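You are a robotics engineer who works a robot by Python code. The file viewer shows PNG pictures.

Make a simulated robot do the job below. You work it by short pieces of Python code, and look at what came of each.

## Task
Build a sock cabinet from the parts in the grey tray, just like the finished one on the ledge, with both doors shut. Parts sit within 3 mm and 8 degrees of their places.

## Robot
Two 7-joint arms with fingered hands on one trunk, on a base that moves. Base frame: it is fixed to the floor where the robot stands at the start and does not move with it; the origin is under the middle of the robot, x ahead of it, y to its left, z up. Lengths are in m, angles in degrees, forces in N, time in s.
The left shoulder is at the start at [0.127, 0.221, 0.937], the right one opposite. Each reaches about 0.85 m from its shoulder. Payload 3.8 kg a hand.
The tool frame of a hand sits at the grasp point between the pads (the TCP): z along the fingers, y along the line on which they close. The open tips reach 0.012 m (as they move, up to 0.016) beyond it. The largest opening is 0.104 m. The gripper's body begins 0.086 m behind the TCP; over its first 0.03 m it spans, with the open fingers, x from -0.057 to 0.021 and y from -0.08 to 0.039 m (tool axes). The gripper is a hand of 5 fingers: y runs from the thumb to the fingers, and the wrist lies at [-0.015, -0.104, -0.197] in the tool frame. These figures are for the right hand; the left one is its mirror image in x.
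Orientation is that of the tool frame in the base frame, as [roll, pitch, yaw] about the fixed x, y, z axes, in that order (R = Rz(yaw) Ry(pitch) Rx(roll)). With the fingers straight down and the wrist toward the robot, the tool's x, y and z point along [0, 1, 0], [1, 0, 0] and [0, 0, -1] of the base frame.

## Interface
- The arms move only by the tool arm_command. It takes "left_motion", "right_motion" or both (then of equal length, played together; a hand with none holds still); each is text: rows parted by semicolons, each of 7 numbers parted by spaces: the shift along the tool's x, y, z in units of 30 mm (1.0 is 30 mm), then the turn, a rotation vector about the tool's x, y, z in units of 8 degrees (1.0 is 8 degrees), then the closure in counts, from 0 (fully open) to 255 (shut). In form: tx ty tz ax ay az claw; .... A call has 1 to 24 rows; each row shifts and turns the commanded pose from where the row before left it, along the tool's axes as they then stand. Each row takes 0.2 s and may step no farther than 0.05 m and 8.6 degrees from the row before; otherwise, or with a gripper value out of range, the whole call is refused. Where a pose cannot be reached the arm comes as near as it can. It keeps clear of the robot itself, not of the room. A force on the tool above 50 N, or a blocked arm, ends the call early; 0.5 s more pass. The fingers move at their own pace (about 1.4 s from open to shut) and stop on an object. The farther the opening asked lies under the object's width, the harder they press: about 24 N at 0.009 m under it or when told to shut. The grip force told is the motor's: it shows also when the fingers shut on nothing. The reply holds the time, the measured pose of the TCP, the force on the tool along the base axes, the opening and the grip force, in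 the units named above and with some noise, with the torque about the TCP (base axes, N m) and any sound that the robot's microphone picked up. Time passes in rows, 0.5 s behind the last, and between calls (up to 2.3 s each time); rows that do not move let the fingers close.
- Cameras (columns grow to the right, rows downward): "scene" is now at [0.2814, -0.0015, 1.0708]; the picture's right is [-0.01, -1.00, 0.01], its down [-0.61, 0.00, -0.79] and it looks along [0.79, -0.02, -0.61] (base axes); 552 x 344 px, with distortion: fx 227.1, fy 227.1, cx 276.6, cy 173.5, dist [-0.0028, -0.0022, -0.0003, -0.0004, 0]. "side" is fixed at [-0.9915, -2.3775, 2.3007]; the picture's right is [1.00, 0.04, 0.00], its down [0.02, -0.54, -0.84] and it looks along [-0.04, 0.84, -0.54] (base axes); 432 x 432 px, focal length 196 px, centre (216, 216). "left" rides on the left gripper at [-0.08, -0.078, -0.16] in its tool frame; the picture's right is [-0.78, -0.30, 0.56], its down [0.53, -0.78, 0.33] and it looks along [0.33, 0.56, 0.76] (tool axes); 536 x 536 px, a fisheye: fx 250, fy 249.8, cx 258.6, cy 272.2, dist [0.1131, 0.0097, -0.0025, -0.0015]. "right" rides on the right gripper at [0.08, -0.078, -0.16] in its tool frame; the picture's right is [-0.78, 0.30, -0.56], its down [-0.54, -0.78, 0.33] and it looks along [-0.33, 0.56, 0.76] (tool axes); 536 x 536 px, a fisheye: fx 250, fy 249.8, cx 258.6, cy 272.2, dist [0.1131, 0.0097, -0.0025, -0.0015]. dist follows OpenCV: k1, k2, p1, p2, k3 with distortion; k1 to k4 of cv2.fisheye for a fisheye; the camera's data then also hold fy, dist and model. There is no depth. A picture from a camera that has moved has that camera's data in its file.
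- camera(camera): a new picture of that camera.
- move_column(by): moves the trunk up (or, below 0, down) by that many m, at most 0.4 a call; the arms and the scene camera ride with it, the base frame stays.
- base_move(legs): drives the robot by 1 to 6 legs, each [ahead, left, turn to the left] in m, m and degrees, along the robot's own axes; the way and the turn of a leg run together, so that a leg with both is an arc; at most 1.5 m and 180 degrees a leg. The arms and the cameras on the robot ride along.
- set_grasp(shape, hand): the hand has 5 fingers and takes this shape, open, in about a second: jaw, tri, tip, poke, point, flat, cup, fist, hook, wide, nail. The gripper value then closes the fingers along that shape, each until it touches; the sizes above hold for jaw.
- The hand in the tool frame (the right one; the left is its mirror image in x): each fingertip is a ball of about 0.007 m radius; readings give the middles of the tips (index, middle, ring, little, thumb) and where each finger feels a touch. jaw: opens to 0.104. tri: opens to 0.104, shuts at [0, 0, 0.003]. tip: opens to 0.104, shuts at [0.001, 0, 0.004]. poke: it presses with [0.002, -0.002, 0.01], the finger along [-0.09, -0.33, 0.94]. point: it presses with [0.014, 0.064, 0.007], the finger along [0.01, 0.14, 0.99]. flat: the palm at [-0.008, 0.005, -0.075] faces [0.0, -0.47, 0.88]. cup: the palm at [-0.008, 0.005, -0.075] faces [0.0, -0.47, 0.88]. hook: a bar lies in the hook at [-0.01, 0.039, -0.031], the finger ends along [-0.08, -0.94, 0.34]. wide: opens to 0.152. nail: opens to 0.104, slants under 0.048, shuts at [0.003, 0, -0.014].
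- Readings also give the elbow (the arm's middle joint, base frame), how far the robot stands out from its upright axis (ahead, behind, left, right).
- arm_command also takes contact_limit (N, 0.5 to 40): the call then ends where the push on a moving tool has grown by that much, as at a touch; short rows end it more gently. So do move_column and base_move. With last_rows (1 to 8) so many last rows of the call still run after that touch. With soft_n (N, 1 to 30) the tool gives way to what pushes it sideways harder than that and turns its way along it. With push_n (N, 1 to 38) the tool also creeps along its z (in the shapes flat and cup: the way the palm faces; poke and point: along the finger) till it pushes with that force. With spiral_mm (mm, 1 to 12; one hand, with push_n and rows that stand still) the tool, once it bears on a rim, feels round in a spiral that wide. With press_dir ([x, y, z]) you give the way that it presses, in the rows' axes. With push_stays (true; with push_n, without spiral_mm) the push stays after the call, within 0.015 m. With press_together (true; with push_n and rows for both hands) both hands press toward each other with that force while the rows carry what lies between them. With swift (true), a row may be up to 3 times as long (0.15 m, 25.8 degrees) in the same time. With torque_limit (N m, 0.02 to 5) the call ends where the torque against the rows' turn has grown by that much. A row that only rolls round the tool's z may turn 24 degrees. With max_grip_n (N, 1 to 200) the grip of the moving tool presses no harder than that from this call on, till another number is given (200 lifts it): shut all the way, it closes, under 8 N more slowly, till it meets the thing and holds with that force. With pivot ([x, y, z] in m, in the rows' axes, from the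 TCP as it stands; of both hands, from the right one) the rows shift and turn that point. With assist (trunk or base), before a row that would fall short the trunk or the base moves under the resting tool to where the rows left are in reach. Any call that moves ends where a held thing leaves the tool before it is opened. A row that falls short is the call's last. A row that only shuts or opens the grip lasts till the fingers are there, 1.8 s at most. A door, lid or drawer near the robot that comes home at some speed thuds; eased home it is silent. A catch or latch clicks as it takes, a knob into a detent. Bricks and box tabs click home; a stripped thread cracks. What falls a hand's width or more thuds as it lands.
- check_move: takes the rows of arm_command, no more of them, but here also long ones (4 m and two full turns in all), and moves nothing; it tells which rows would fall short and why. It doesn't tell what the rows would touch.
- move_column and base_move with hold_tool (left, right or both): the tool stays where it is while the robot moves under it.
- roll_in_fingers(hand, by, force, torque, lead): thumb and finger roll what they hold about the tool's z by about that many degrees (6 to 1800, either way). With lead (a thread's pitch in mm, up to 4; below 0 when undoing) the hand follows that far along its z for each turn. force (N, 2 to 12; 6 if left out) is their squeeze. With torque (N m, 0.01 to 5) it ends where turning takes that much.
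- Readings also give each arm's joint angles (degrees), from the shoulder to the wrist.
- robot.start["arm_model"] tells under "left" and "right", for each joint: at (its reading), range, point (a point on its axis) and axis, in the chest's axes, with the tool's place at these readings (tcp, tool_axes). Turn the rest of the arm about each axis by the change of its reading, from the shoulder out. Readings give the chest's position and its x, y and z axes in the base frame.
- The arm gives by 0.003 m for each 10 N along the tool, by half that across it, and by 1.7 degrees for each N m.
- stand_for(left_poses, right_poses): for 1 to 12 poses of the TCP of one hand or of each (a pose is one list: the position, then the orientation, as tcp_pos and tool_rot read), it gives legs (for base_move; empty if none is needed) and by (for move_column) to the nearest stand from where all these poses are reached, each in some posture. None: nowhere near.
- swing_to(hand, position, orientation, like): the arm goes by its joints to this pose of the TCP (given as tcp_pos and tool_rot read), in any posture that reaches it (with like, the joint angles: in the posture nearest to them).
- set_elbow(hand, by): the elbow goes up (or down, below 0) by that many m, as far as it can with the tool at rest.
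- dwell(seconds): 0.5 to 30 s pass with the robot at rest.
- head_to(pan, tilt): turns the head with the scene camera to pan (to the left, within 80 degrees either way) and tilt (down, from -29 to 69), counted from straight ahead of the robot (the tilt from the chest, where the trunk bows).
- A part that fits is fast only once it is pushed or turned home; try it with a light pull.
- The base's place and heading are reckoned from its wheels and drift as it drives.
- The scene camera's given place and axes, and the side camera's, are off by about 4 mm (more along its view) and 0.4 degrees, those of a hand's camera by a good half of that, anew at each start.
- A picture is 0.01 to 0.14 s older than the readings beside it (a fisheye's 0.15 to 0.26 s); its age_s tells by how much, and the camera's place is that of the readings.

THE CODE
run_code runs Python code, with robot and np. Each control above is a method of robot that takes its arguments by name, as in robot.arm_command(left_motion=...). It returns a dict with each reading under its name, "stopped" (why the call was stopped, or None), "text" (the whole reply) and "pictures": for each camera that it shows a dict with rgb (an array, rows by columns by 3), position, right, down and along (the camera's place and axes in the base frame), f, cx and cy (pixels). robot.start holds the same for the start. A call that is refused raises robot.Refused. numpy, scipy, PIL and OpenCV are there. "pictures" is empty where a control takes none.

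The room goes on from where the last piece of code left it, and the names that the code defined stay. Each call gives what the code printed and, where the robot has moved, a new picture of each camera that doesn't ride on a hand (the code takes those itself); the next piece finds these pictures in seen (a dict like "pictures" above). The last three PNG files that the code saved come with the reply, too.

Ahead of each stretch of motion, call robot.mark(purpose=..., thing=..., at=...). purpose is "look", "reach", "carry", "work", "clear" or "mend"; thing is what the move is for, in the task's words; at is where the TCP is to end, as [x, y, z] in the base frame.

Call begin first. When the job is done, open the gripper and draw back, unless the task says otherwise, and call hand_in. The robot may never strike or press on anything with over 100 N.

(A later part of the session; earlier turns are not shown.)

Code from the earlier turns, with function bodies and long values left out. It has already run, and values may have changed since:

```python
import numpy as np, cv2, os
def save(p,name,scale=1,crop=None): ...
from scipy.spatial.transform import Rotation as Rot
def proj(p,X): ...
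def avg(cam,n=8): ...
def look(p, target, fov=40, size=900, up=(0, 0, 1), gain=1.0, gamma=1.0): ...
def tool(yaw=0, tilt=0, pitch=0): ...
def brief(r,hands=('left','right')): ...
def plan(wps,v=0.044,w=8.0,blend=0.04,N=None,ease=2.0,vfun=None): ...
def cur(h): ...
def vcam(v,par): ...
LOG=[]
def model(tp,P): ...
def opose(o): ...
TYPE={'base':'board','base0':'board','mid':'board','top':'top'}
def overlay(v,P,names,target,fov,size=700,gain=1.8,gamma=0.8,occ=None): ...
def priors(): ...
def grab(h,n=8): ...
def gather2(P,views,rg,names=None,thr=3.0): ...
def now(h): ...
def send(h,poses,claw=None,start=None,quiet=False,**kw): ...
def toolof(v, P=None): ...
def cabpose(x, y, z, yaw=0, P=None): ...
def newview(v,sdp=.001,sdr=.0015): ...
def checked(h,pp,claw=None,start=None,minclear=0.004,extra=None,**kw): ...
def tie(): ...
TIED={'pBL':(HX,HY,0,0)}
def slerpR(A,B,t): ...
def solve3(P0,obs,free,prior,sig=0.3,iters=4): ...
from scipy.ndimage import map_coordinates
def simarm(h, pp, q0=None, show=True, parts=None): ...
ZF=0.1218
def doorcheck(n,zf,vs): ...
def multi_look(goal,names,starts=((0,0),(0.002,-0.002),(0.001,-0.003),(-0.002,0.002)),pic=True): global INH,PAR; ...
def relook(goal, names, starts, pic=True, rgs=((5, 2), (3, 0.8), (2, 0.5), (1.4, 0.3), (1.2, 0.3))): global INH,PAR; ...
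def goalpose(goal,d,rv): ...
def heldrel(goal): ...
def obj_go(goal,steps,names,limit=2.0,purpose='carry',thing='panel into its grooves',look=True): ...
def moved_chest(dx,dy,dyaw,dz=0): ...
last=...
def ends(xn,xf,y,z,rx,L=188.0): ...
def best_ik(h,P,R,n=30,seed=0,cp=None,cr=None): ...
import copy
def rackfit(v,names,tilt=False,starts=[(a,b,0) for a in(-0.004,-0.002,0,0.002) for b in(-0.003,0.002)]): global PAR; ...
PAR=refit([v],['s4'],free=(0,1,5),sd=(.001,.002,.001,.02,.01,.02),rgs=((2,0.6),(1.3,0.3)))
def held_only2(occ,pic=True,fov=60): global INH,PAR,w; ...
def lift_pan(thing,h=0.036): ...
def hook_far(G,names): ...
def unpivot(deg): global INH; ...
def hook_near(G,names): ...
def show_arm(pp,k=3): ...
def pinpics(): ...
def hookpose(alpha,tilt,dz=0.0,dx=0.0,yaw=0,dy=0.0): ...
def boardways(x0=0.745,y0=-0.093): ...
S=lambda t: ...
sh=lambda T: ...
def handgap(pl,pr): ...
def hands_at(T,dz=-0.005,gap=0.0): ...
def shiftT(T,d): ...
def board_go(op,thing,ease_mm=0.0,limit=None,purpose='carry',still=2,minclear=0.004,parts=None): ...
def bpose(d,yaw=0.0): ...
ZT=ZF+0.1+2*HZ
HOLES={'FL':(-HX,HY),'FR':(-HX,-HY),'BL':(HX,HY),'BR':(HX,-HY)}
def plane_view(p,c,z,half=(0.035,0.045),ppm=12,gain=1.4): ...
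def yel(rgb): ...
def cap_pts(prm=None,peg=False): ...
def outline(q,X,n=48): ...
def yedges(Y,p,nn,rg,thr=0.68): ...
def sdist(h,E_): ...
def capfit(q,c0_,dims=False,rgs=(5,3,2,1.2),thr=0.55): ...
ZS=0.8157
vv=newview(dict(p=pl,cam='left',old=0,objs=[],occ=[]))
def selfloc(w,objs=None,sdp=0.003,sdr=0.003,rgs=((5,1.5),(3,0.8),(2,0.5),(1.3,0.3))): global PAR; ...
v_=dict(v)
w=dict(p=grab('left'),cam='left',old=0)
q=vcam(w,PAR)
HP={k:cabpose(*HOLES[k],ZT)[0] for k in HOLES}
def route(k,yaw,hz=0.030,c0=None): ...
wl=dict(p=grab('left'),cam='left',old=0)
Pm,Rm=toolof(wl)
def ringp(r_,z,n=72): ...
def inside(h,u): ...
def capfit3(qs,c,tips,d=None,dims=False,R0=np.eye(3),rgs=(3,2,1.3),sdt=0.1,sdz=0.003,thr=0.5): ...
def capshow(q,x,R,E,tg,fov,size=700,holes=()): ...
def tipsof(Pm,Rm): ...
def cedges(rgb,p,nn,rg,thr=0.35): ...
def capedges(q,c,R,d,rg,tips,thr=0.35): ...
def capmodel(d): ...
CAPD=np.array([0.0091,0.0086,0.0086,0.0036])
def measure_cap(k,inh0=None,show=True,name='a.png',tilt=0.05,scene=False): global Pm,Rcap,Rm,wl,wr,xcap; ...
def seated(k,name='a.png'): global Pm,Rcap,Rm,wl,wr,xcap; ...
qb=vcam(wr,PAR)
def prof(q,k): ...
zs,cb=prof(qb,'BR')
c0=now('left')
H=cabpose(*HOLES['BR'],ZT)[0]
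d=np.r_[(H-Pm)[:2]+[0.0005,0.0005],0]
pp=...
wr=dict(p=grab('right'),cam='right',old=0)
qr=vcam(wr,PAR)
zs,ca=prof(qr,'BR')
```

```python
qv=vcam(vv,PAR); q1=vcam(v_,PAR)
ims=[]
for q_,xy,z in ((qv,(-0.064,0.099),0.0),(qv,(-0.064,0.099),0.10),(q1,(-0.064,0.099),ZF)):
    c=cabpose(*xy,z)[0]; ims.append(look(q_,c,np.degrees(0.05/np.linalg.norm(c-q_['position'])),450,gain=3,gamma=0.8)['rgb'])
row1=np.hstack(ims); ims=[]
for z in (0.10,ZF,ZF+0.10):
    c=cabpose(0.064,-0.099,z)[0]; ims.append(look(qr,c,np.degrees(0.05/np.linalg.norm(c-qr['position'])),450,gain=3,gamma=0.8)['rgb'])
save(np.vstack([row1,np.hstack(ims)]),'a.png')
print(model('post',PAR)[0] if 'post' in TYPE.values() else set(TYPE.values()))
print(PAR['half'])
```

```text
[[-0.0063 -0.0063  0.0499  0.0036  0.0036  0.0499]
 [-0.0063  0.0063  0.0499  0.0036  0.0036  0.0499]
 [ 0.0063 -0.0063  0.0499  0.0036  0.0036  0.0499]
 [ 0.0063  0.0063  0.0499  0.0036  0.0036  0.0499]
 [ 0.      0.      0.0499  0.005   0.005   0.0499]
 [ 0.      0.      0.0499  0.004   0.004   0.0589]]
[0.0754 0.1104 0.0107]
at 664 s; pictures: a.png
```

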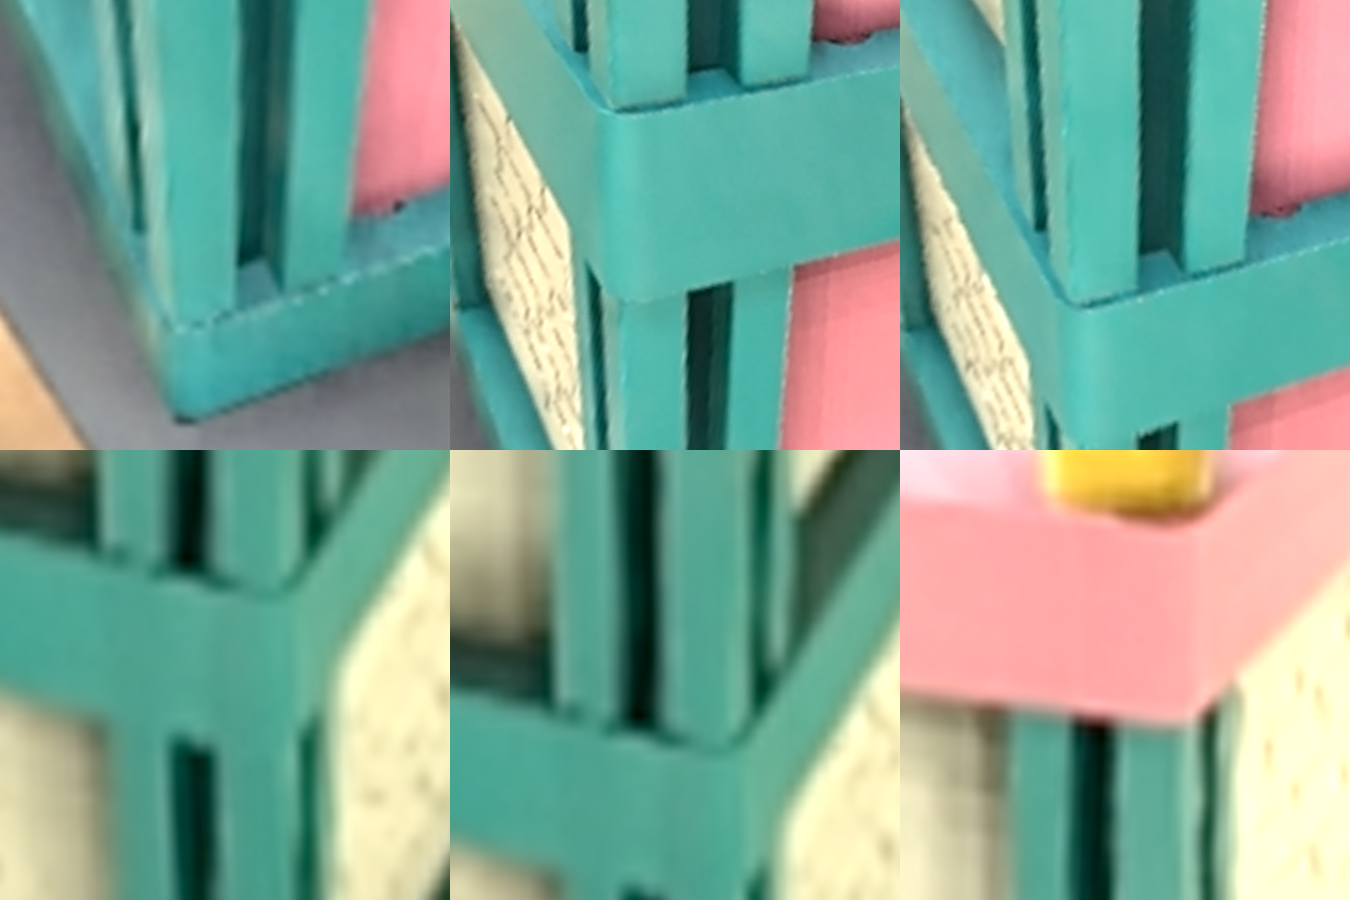

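```python
c0=now('left'); print('cur-now',(cur('left')[0]-c0[0])*1000)
pp=[(c0[0]+[0,0,-z],c0[1]) for z in (0.001,0.002,0.003,0.004,0.005,0.005)]
send('left',pp,250,start=c0,contact_limit=12)
print(last['left_fingertips'])
wr=dict(p=grab('right'),cam='right',old=0); selfloc(wr); qr2=vcam(wr,PAR)
save(np.hstack([look(q_,H+[0,0,-0.005],14,700,gain=1.5,gamma=0.8)['rgb'] for q_ in (qr,qr2)]),'a.png')
```

```text
cur-now [-1.4715  0.008   0.0252]
t=668.3 stopped=None
L pos [0.7414, -0.5112, 1.09] rot [179.6, 0.3, 79.8] F [-0.3, -0.9, 17.5] T [-0.03, 0.01, -0.03] w 0.0042 gf 6.5 q [108.9, 7.9, -97.8, 94.2, 68.2, -75.1, 81.4] elbow [0.5806, -0.1535, 1.3162]
left_touch: [[-0.0021, 0.0076, 0.0092], -, -, -, [-0.0004, -0.0071, 0.0101]]
left joints allow a turn about the tool's z of: [130.0, -80.0]
stops so far: 2
  err mm [-1.8  0.3  4.7] deg [-0.37 -0.55 -0.02]
[[-0.0009, 0.0073, 0.0033], [0.008, -0.0019, -0.0585], [0.0252, -0.004, -0.0646], [0.0364, -0.0047, -0.0704], [0.0, -0.006, 0.0018]]
hand really at [ 0.6652 -0.6744  1.0759] off reading [-0.3  0.3  0.9] rot [ 0.02 -0.14 -0.07] sd [0.4 0.4 0.3 0.9 0.9 0.7] [('pBR', 92, 0.15), ('pFR', 42, 0.18), ('s1', 15, 0.09), ('b2', 19, 0.05), ('mid', 58, 0.31), ('uBR', 112, 0.18), ('uFR', 55, 0.12), ('b1', 18, 0.09), ('s4', 13, 0.25), ('top', 172, 0.22), ('base', 24, 0.19)]
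at 669 s; pictures: scene, side, a.png
```

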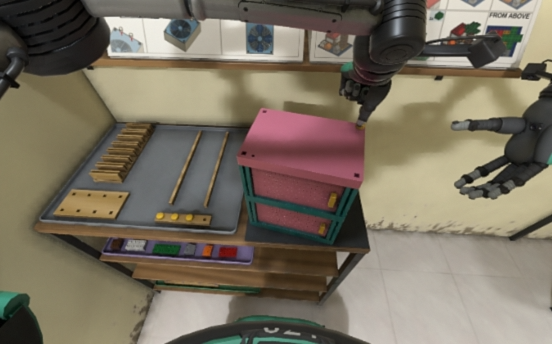

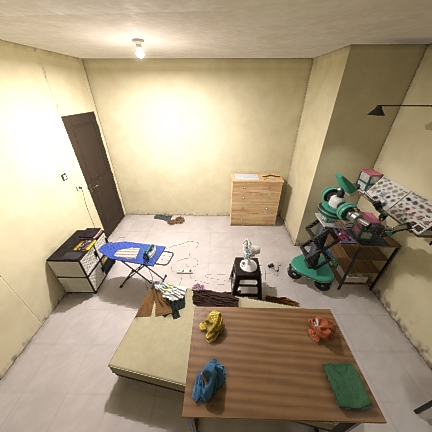

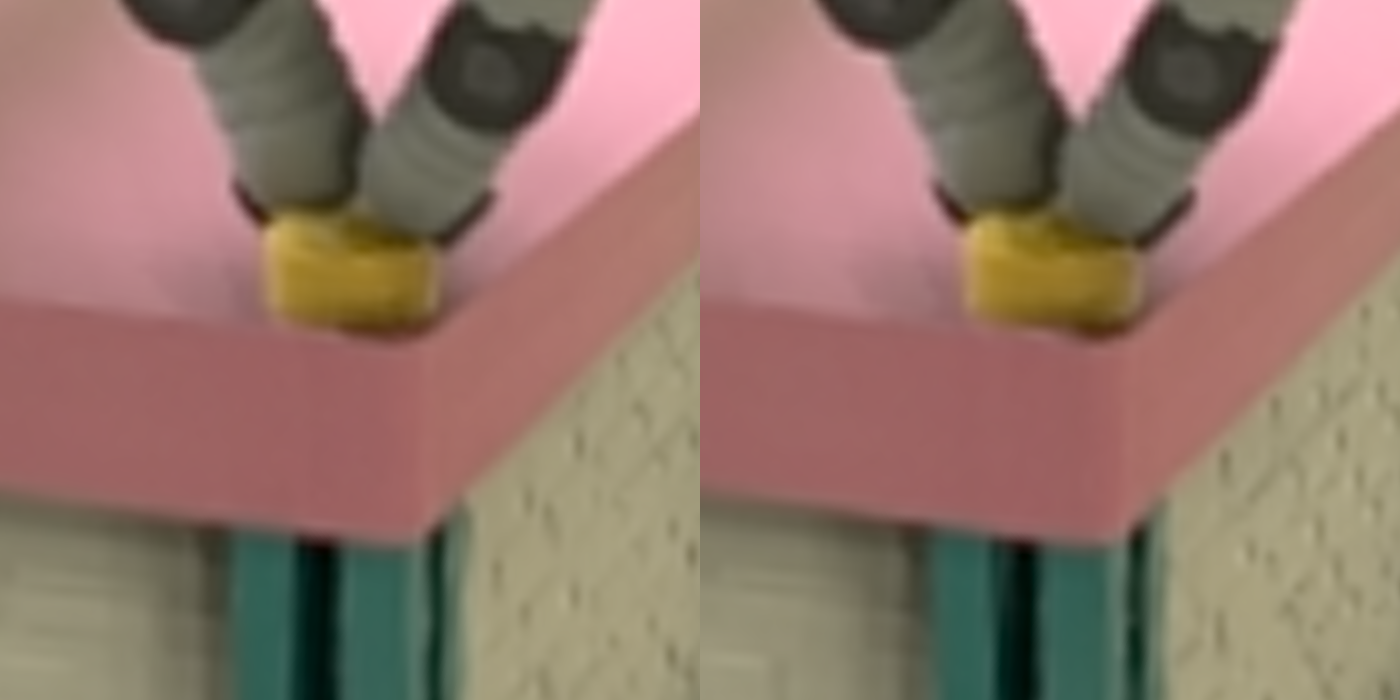

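```python
CAPS=[np.array([0.6416-0.0008*i,-0.1612+0.04*i,ZS]) for i in range(4)]
def back_route(i,c0=None,hz=0.022):
    c0=c0 or now('left'); C=CAPS[i]; Rt=tool(1.1); P0=cur('left')[0]; y=C[1]
    wps=[c0,(np.r_[c0[0][:2],1.118],c0[1]),(np.array([min(max(P0[0],0.70),0.74),min(-0.27,P0[1]+0.10),1.125]),slerpR(c0[1],Rt,0.15)),(np.array([0.715,min(-0.18,y-0.05),1.11]),slerpR(c0[1],Rt,0.55)),(np.array([0.675,y-0.01,1.0]),slerpR(c0[1],Rt,0.85)),(C+[0,0,0.075],Rt),(C+[0,0,hz],Rt)]
    return plan(wps,v=0.042,w=7,blend=0.03,vfun=lambda p: 0.016 if (p[2]<0.875 or np.linalg.norm(p-c0[0])<0.015) else 1)
pp=back_route(1); print(len(pp)); o=simarm('left',pp); print([round(a[2]) for a in o])
robot.mark(purpose='reach',thing='second cap',at=list(CAPS[1]+[0,0,0.009]))
pp+=[pp[-1]]*2; cl=[250,250]+list(np.linspace(240,180,6))+[180]*(len(pp)-8)
r=checked('left',pp,cl,minclear=0.02)
def see_cap(i):
    global w,Pm,Rm,q
    w=dict(p=grab('left'),cam='left',old=0); selfloc(w); q=vcam(w,PAR); Pm,Rm=toolof(w)
    x=capfit(q,CAPS[i]); print(x,'expected',CAPS[i],'cur-now',((cur('left')[0]-now('left')[0])*1000).round(1),'real-now',((Pm-now('left')[0])*1000).round(1))
    im=plane_view(q,CAPS[i][:2]+[0,-0.01],ZS,half=(0.025,0.04),ppm=14,gain=2); save(im,'a.png')
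if r: see_cap(1)
```

```text
19
arm: max err 0.0000, least margin 6, end q [  85.   79. -124.  129.   15.  -49.   87.] elbow [0.373 0.116 1.213]
  links clear mm: wall 118 (row 13), top 162 (row 14), uFL 166 (row 18)
[31, 31, 38, 38, 33, 27, 23, 19, 17, 14, 11, 8, 6, 6, 7, 10, 12, 14, 15]
clear mm: ledge 55 (row 0, s8), poster 56 (row 0, s8), top 65 (row 0, s10)
t=675.9 stopped=None
L pos [0.6431, -0.1195, 0.8383] rot [-179.8, -0.1, 91.1] F [-0.2, -0.6, -1.1] T [-0.01, 0.02, -0.03] w 0.0317 gf 0.0 q [85.6, 79.2, -124.4, 129.3, 15.4, -48.7, 86.5] elbow [0.3741, 0.1176, 1.2108]
left_mean force: [0.0, 0.4, -0.1]
right_mean force: [-0.15, 0.06, 0.17]
left joints allow a turn about the tool's z of: [30.0, -110.0]
stops so far: 2
  err mm [2.3 1.7 0.6] deg [0.1 0.2 0. ]
hand really at [ 0.6435 -0.1199  0.839 ] off reading [ 0.4 -0.4  0.7] rot [ 0.18 -0.05 -0.38] sd [0.3 0.3 0.2 1.4 0.8 1. ] [('pBL', 123, 0.12), ('pFL', 215, 0.2), ('s2', 23, 0.43), ('d2', 6, 0.05), ('mid', 16, 0.04), ('base', 76, 0.23)]
(array([ 0.6423, -0.12  ,  0.009 ,  0.0072]), 27, 0.2669634706543744) expected [ 0.6408 -0.1212  0.8157] cur-now [1.1 1.4 0.8] real-now [1.5 1.  1.5]
at 679 s; pictures: scene, side, a.png
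```

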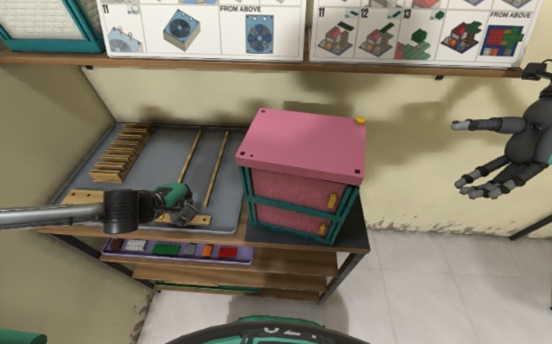

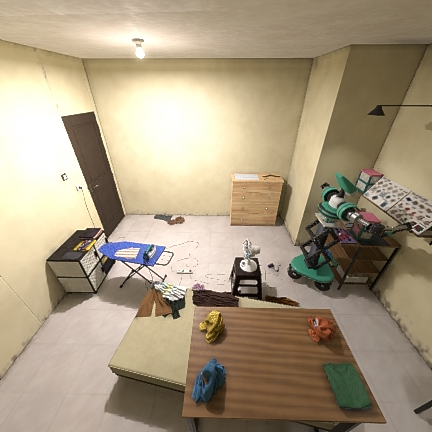

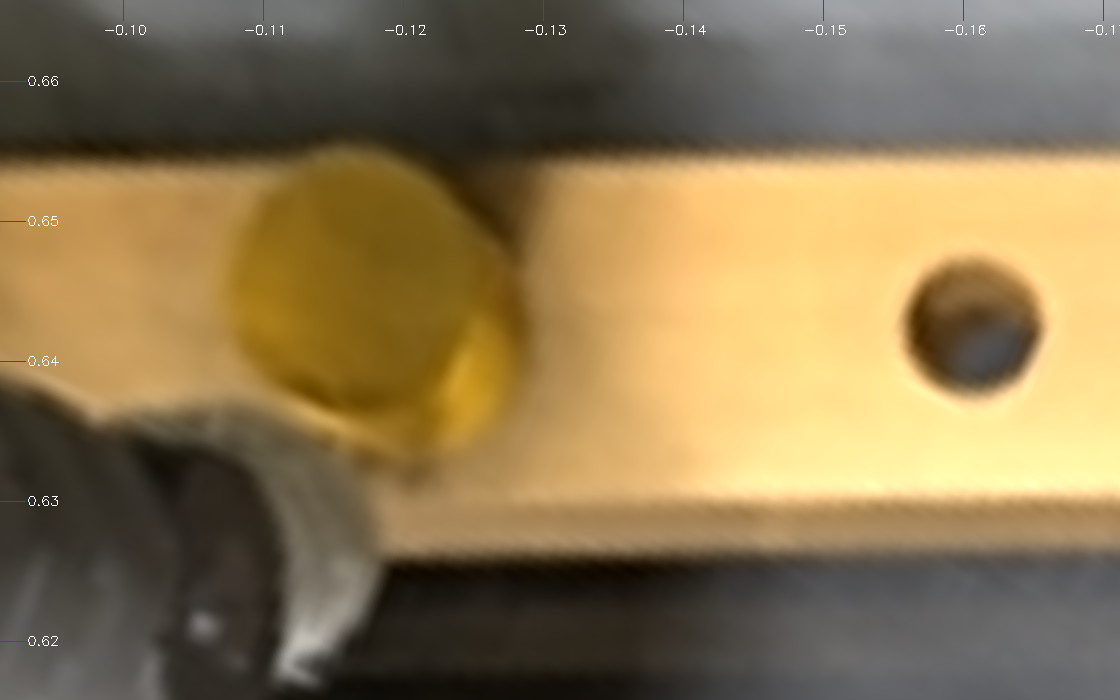

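```python
def pinch(d,g=8):
    c0=now('left'); d=np.array(d)
    pp=[(c0[0]+d*f,c0[1]) for f in ([0.6,0.6,0.15],[1,1,0.45],[1,1,0.75],[1,1,0.93],[1,1,1],[1,1,1])]
    send('left',pp,[180,182,184,186,186,186],start=c0,contact_limit=3,max_grip_n=g,quiet=True)
    if last['stopped']: brief(last,['left']); return False
    c0=now('left'); send('left',[c0]*3,255,start=c0,max_grip_n=g); print(last['left_fingertips']); return True
pinch([-0.0008,0.0004,-0.0120])
w=dict(p=grab('left'),cam='left',old=0); selfloc(w); q=vcam(w,PAR); Pm,Rm=toolof(w)
save(look(q,Pm+[0,0,-0.004],22,800,gain=2,gamma=0.8)['rgb'],'b.png')
```

```text
t=684.6 stopped=None
L pos [0.6412, -0.1199, 0.8264] rot [-179.9, -0.1, 91.1] F [1.0, 0.2, 1.9] T [-0.02, -0.05, -0.02] w 0.0097 gf 7.9 q [83.7, 78.0, -124.6, 128.0, 12.8, -48.1, 88.9] elbow [0.3804, 0.1161, 1.2091]
left_mean force: [0.58, 0.17, 0.88]
left_touch: [[-0.0006, 0.0077, 0.0059], -, -, -, [-0.0012, -0.01, 0.0034]]
right_mean force: [-0.04, -0.1, 0.02]
left joints allow a turn about the tool's z of: [30.0, -110.0]
stops so far: 2
  err mm [0.  0.7 0.9] deg [ 0.07  0.2  -0.01]
[[-0.0011, 0.0116, 0.0051], [0.0091, -0.0029, -0.0536], [0.0244, -0.007, -0.0618], [0.0357, -0.0074, -0.0677], [0.0, -0.0144, 0.0035]]
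hand really at [ 0.6415 -0.1199  0.8277] off reading [ 0.3 -0.   1.3] rot [ 0.21  0.03 -0.37] sd [0.2 0.3 0.2 1.5 0.8 1. ] [('pBL', 115, 0.15), ('pFL', 202, 0.24), ('s2', 23, 0.38), ('d2', 5, 0.08), ('mid', 12, 0.13), ('base', 72, 0.18)]
at 685 s; pictures: scene, side, b.png
```

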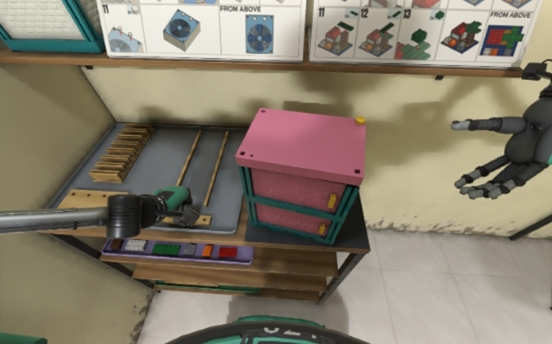

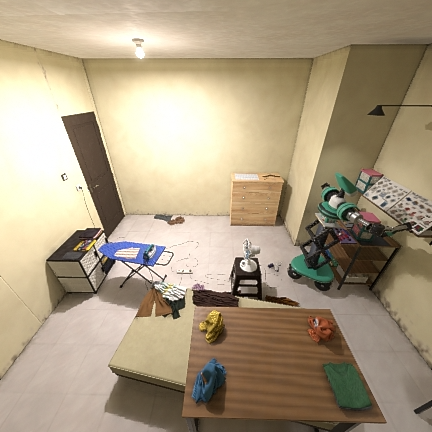

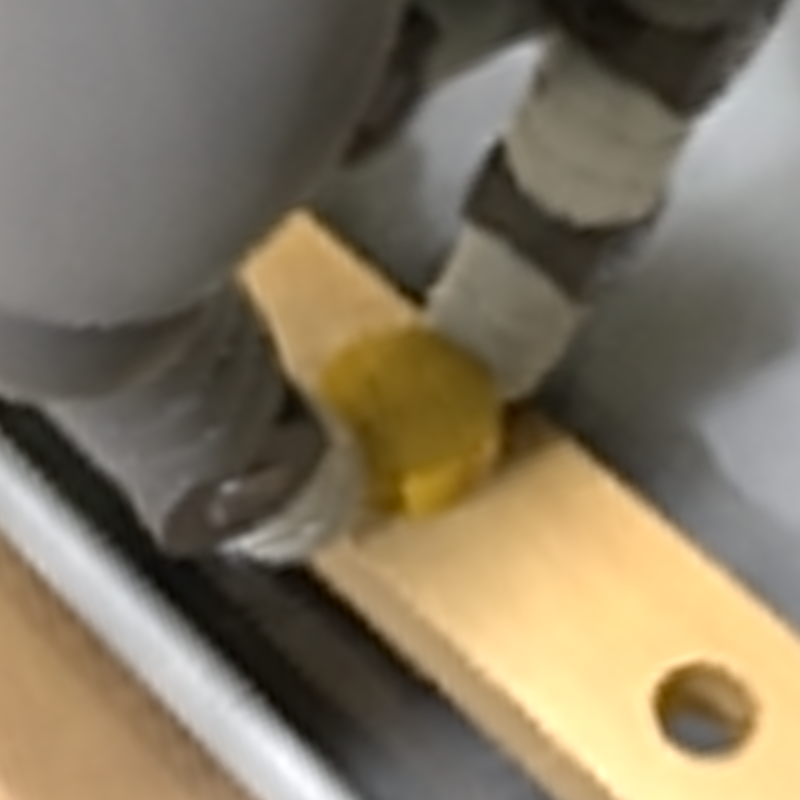

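```python
def route2(k,yaw,hz=0.024,c0=None):
    c0=c0 or now('left'); H=HP[k]; Rt=tool(yaw); P0=c0[0]
    wps=[c0,(P0+[0,0,0.06],c0[1]),(np.array([0.675,P0[1]-0.01,1.0]),slerpR(c0[1],Rt,0.2)),(np.array([0.715,min(-0.19,P0[1]-0.05),1.115]),slerpR(c0[1],Rt,0.45)),(np.array([min(max(H[0],0.69),0.76),min(-0.28,H[1]+0.09),1.128]),slerpR(c0[1],Rt,0.9)),(H+[0,0,hz+0.024],Rt),(H+[0,0,hz],Rt)]
    def vf(p):
        d=np.linalg.norm(p-P0); e=np.linalg.norm(p-(H+[0,0,hz]))
        return 0.006 if d<0.012 else 0.018 if d<0.03 else 0.010 if e<0.016 else 1
    return plan(wps,v=0.042,w=7,blend=0.025,vfun=vf)
pp=route2('FR',-15); print(len(pp)); o=simarm('left',pp); print([round(a[2]) for a in o])
robot.mark(purpose='carry',thing='second cap',at=list(HP['FR']+[0,0,0.012]))
pp+=[pp[-1]]*2
r=checked('left',pp,255,minclear=0.02,max_grip_n=10)
if r: print(last['left_fingertips']); e=measure_cap('FR',tilt=0.1)
```

```text
21
arm: max err 0.0000, least margin 6, end q [115.  13. -95. 120.  71. -81.  95.] elbow [ 0.569 -0.128  1.344]
  links clear mm: wall 117 (row 5), top 163 (row 4), uFL 166 (row 1)
[16, 15, 14, 11, 8, 6, 6, 7, 9, 12, 15, 15, 16, 18, 21, 24, 24, 24, 25, 24, 24]
clear mm: top 71 (row 20, s7), table 75 (row 0, s7), poster 78 (row 9, s8)
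t=692.4 stopped=None
L pos [0.6151, -0.4925, 1.0993] rot [179.6, 0.3, 75.4] F [0.1, 0.2, 9.7] T [-0.04, 0.03, -0.02] w 0.0102 gf 10.1 q [111.4, 13.3, -93.1, 119.8, 68.5, -83.8, 95.1] elbow [0.5747, -0.1326, 1.3304]
left_mean force: [0.39, 1.05, 8.83]
left_touch: [[-0.0022, 0.0067, 0.004], -, -, -, [-0.0023, -0.0108, 0.0025]]
right_mean force: [0.26, 0.32, -0.29]
left joints allow a turn about the tool's z of: [230.0, -110.0]
stops so far: 2
  err mm [-0.2 -1.5  2.8] deg [-0.39 -0.31  0.4 ]
[[-0.0009, 0.0121, 0.0039], [0.009, -0.0024, -0.0593], [0.0257, -0.0051, -0.0655], [0.0369, -0.0052, -0.0706], [-0.0019, -0.0152, 0.0038]]
hand really at [ 0.6142 -0.4928  1.1007] off reading [-0.9 -0.3  1.4] rot [ 0.04 -0.03 -0.06] sd [0.6 0.4 0.7 1.2 1.6 1.1] [('pFR', 19, 0.09), ('s1', 16, 0.35), ('d2', 26, 0.21), ('mid', 19, 0.05), ('uFR', 21, 0.27), ('s4', 21, 0.23), ('d1', 27, 0.18), ('top', 50, 0.49), ('base', 18, 0.11)]
hand really at [ 0.6666 -0.6734  1.0753] off reading [-0.8  1.1  1.3] rot [-0.16  0.12 -0.15] sd [0.4 0.5 0.3 1.1 0.9 0.9] [('pBR', 88, 0.26), ('pFR', 35, 0.19), ('s1', 16, 0.11), ('b2', 19, 0.08), ('mid', 55, 0.3), ('uBR', 112, 0.19), ('uFR', 53, 0.22), ('b1', 18, 0.14), ('s4', 12, 0.21), ('top', 81, 0.29), ('base', 50, 0.16)]
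cap [ 0.6143 -0.4948  1.0912] tilt [-1.   6.6] in hand [-1.9  0.5  9.5] tip-hole mm [-1.9 -4.  10.2] n [[22, 0], [10, 20]]
at 694 s; pictures: scene, side, a.png
```

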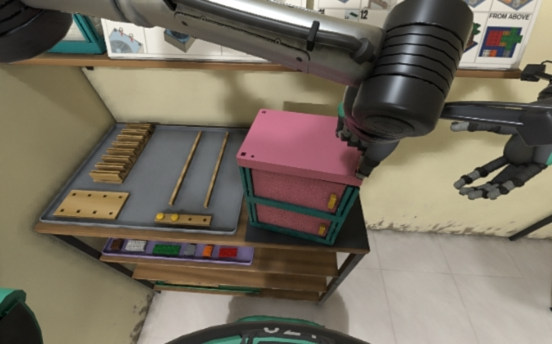

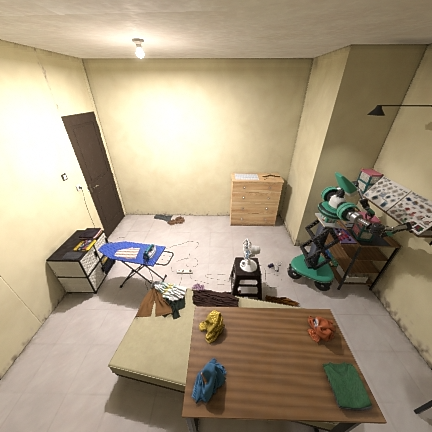

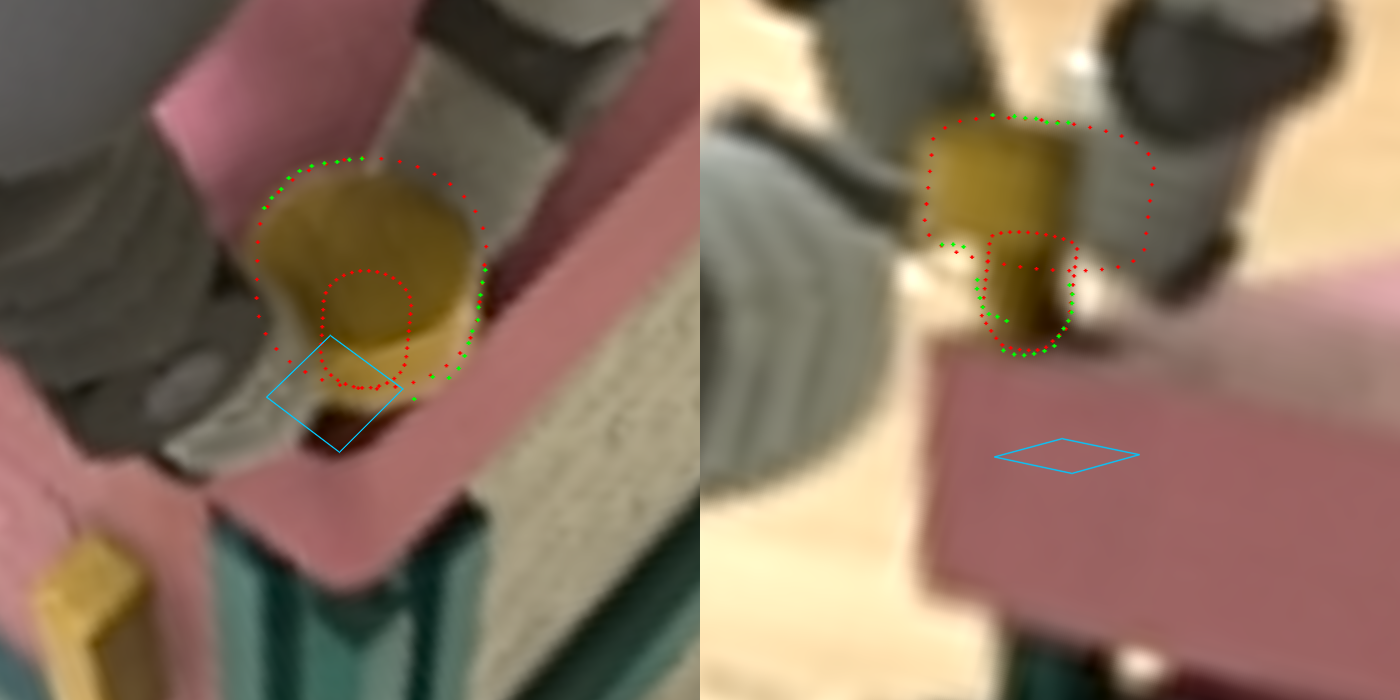

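```python
qr=vcam(wr,PAR); ql=vcam(wl,PAR); ps=avg('scene',6)
save(look(qr,cabpose(0,-0.06,0.19)[0],50,1100,gain=1.8,gamma=0.8)['rgb'],'a.png')
save(look(ql,cabpose(-0.04,-0.05,0.19)[0],65,1000,gain=1.8,gamma=0.8)['rgb'],'b.png')
save(look(ps,cabpose(0,0,0.17)[0],48,1000,gain=1.3,gamma=0.8)['rgb'],'c.png')
```

```text
at 696 s; pictures: a.png, b.png, c.png
```

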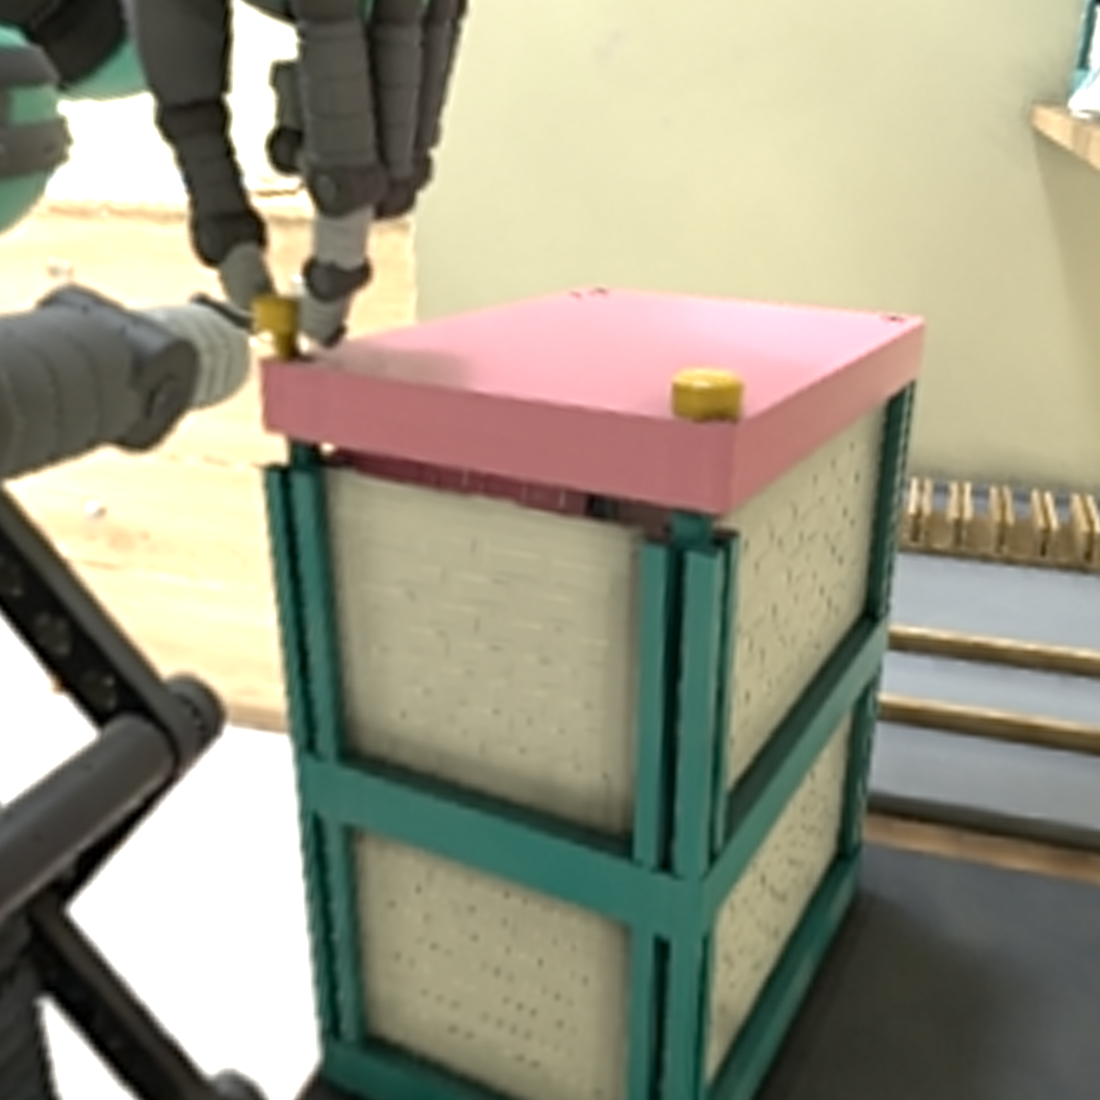

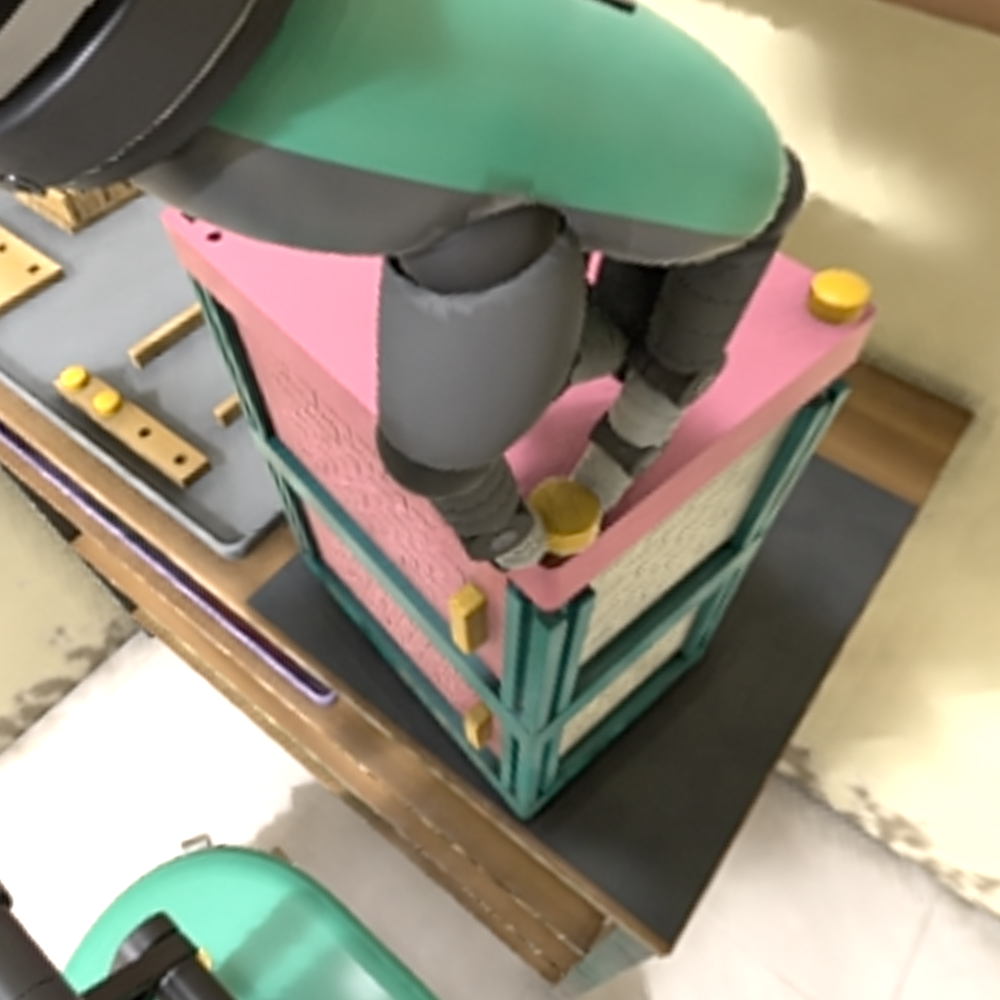

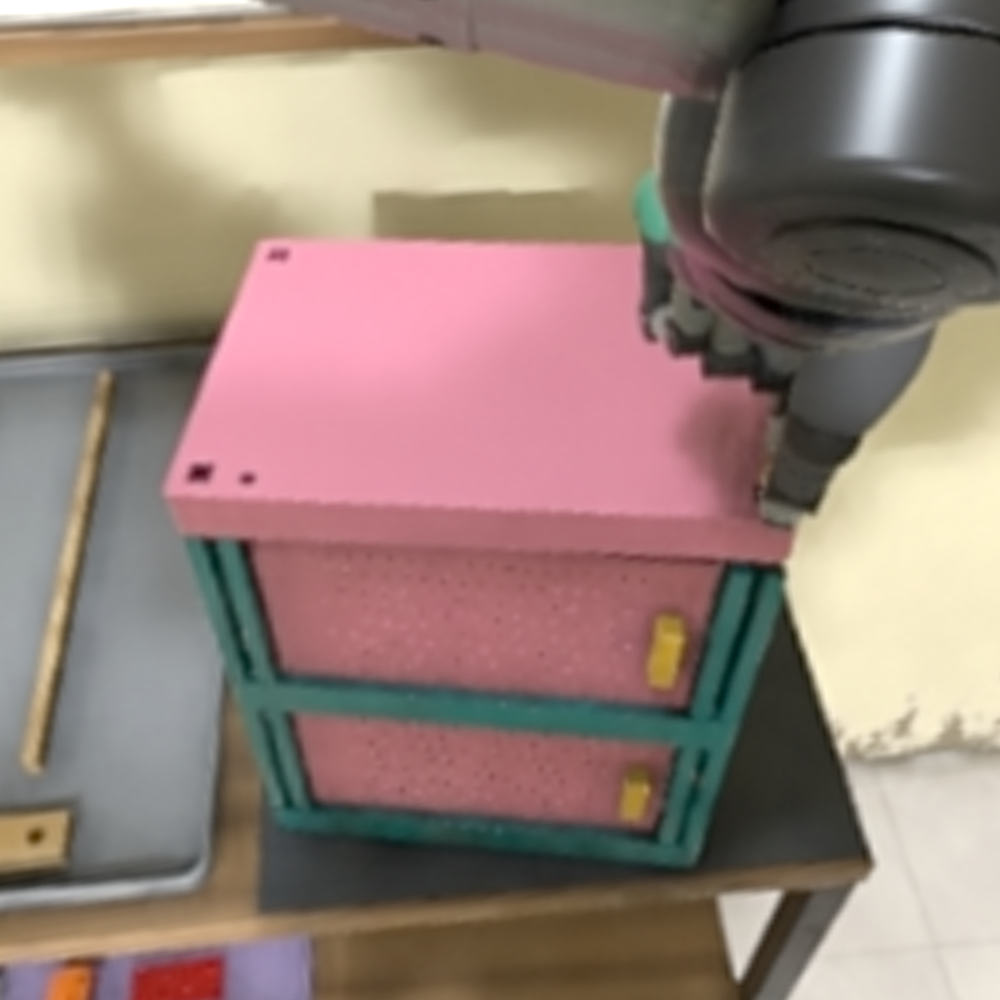

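```python
LOW=['base','pBL','pBR','pFR','pFL','s1','s2','b2','d2','mid']
PAR0=copy.deepcopy(PAR)
def cabviews(scene=True):
    out=[dict(p=grab('left'),cam='left',old=0),dict(p=grab('right'),cam='right',old=0)]
    if scene: out.append(dict(p=avg('scene',6),cam='scene',old=0))
    return out
def topfit(vs,top0=None,show=True):
    global PAR
    ALL=list(TIED)+['base']
    if top0 is not None: PAR['top']=np.array(top0,float)
    for w in vs: newview(w,0.002,0.002); w['occ']=ALL; w['objs']=ALL
    fr={'top':None,'mid':[0,1,3]}; sds={'top':[.004,.004,.004,.03,.03,.03],'mid':[.002,.002,1,.01,1,1]}
    for n in('uBL','uBR','uFR','uFL'): fr[n]=[0,1,4,5]; sds[n]=[.0006,.0006,1,1,.03,.03]
    for w in vs: w['objs']=['base','pBL','pBR','pFR','pFL','mid','top','uBL','uBR','uFR','uFL']
    P=PAR; pr=priors(); pr.update({n:(P[n].copy(),np.array(sds[n],float)) for n in fr}); f2=dict(fr); f2.update({'v%d'%w['id']:None for w in vs})
    for rg,sg in ((5,1.5),(4,1.2),(3,0.8),(2,0.5),(1.3,0.3)):
        obs=gather2(P,vs,rg); P,SD,rs=solve3(P,obs,f2,pr,sg,iters=4)
    PAR=P; cb,Rb=cabpose(0,0,0); ct,Rt=opose(P['top'])
    print('top off mm',(Rb.T@(ct-cabpose(*TIED['top'])[0])*1000).round(1),'rot',np.degrees(Rot.from_matrix(Rb.T@Rt).as_rotvec()).round(2),'sd',(SD['top']*1000).round(1))
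    print('mid off mm',(Rb.T@(P['mid'][:3]-cabpose(*TIED['mid'])[0])*1000).round(1),np.degrees(P['mid'][3]-P['base'][3]).round(2))
    for k in HOLES:
        c,R=opose(P['u'+k]); hb=ct+Rt@np.array([*HOLES[k],-P['half'][2]]); sh=c+R@np.array([0,0,0.1]); gap=(hb-sh)[2]; pg=c+R@np.array([0,0,0.1+gap])
        print(k,'gap %.1f'%(gap*1000),'hole-peg (cab axes)',(Rb.T@(hb-pg)*1000).round(1)[:2],'peg off',(Rb.T@(pg-cabpose(*HOLES[k],0)[0])*1000).round(1)[:2],'sd',(SD['u'+k][4:]*100).round(2))
    if show:
        for w in vs: print('  view',w['cam'],(P['v%d'%w['id']]*1000).round(1),[(o[1],len(e),round(float(np.median(np.abs(e))),2)) for o,e in zip(obs,rs) if o[0] is w])
vs=cabviews()
c,R=cabpose(*TIED['top']); t0=PAR['top'].copy(); t0[2]+=0.005; t0[4]=-np.radians(2.8)
topfit(vs,t0)
save(overlay(vs[1],PAR,['top','uBR','uFR','uBL','mid'],cabpose(0,-0.07,0.21)[0],36,1100,occ=vs[1]['occ']),'a.png')
save(overlay(vs[0],PAR,['top','uBR','uFR','uFL','mid'],cabpose(-0.04,-0.05,0.21)[0],65,1000,occ=vs[1]['occ']),'b.png')
save(overlay(vs[2],PAR,['top','uBR','uFR','uFL','mid'],cabpose(0,0,0.19)[0],42,1000,gain=1.2,occ=vs[1]['occ']),'c.png')
```

```text
top off mm [0.5 0.9 4.9] rot [-2.65 -0.09  0.35] sd [0.3 0.3 0.3 1.7 1.6 1.8]
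mid off mm [ 0.3 -0.9  0. ] 0.02
FL gap 0.3 hole-peg (cab axes) [ 0.1 -0.1] peg off [-0.2  0. ] sd [1.54 2.65]
FR gap 9.5 hole-peg (cab axes) [0.8 2.1] peg off [ 0.3 -2. ] sd [0.41 0.4 ]
BL gap 0.5 hole-peg (cab axes) [-0.1  0.7] peg off [0. 0.] sd [3. 3.]
BR gap 9.6 hole-peg (cab axes) [ 2.4 -0.4] peg off [-1.2  1.3] sd [0.83 0.43]
  view left [ 0.9 -0.6 -0.1 -1.2 -0.6  1. ] [('base', 30, 0.16), ('pFR', 24, 0.14), ('mid', 22, 0.08), ('top', 106, 0.19), ('uBR', 9, 0.28), ('uFR', 28, 0.1)]
  view right [ 1.   1.6  0.2  1.  -0.7  1.3] [('base', 47, 0.16), ('pBR', 90, 0.23), ('pFR', 37, 0.15), ('mid', 54, 0.2), ('top', 174, 0.24), ('uBR', 116, 0.14), ('uFR', 58, 0.09)]
  view scene [-0.2  0.1  0.2 -0.   0.1  0.6] [('base', 44, 0.15), ('pFR', 32, 0.11), ('pFL', 19, 0.37), ('mid', 43, 0.14), ('top', 148, 0.1), ('uFR', 58, 0.26), ('uFL', 34, 0.13)]
at 699 s; pictures: a.png, b.png, c.png
```

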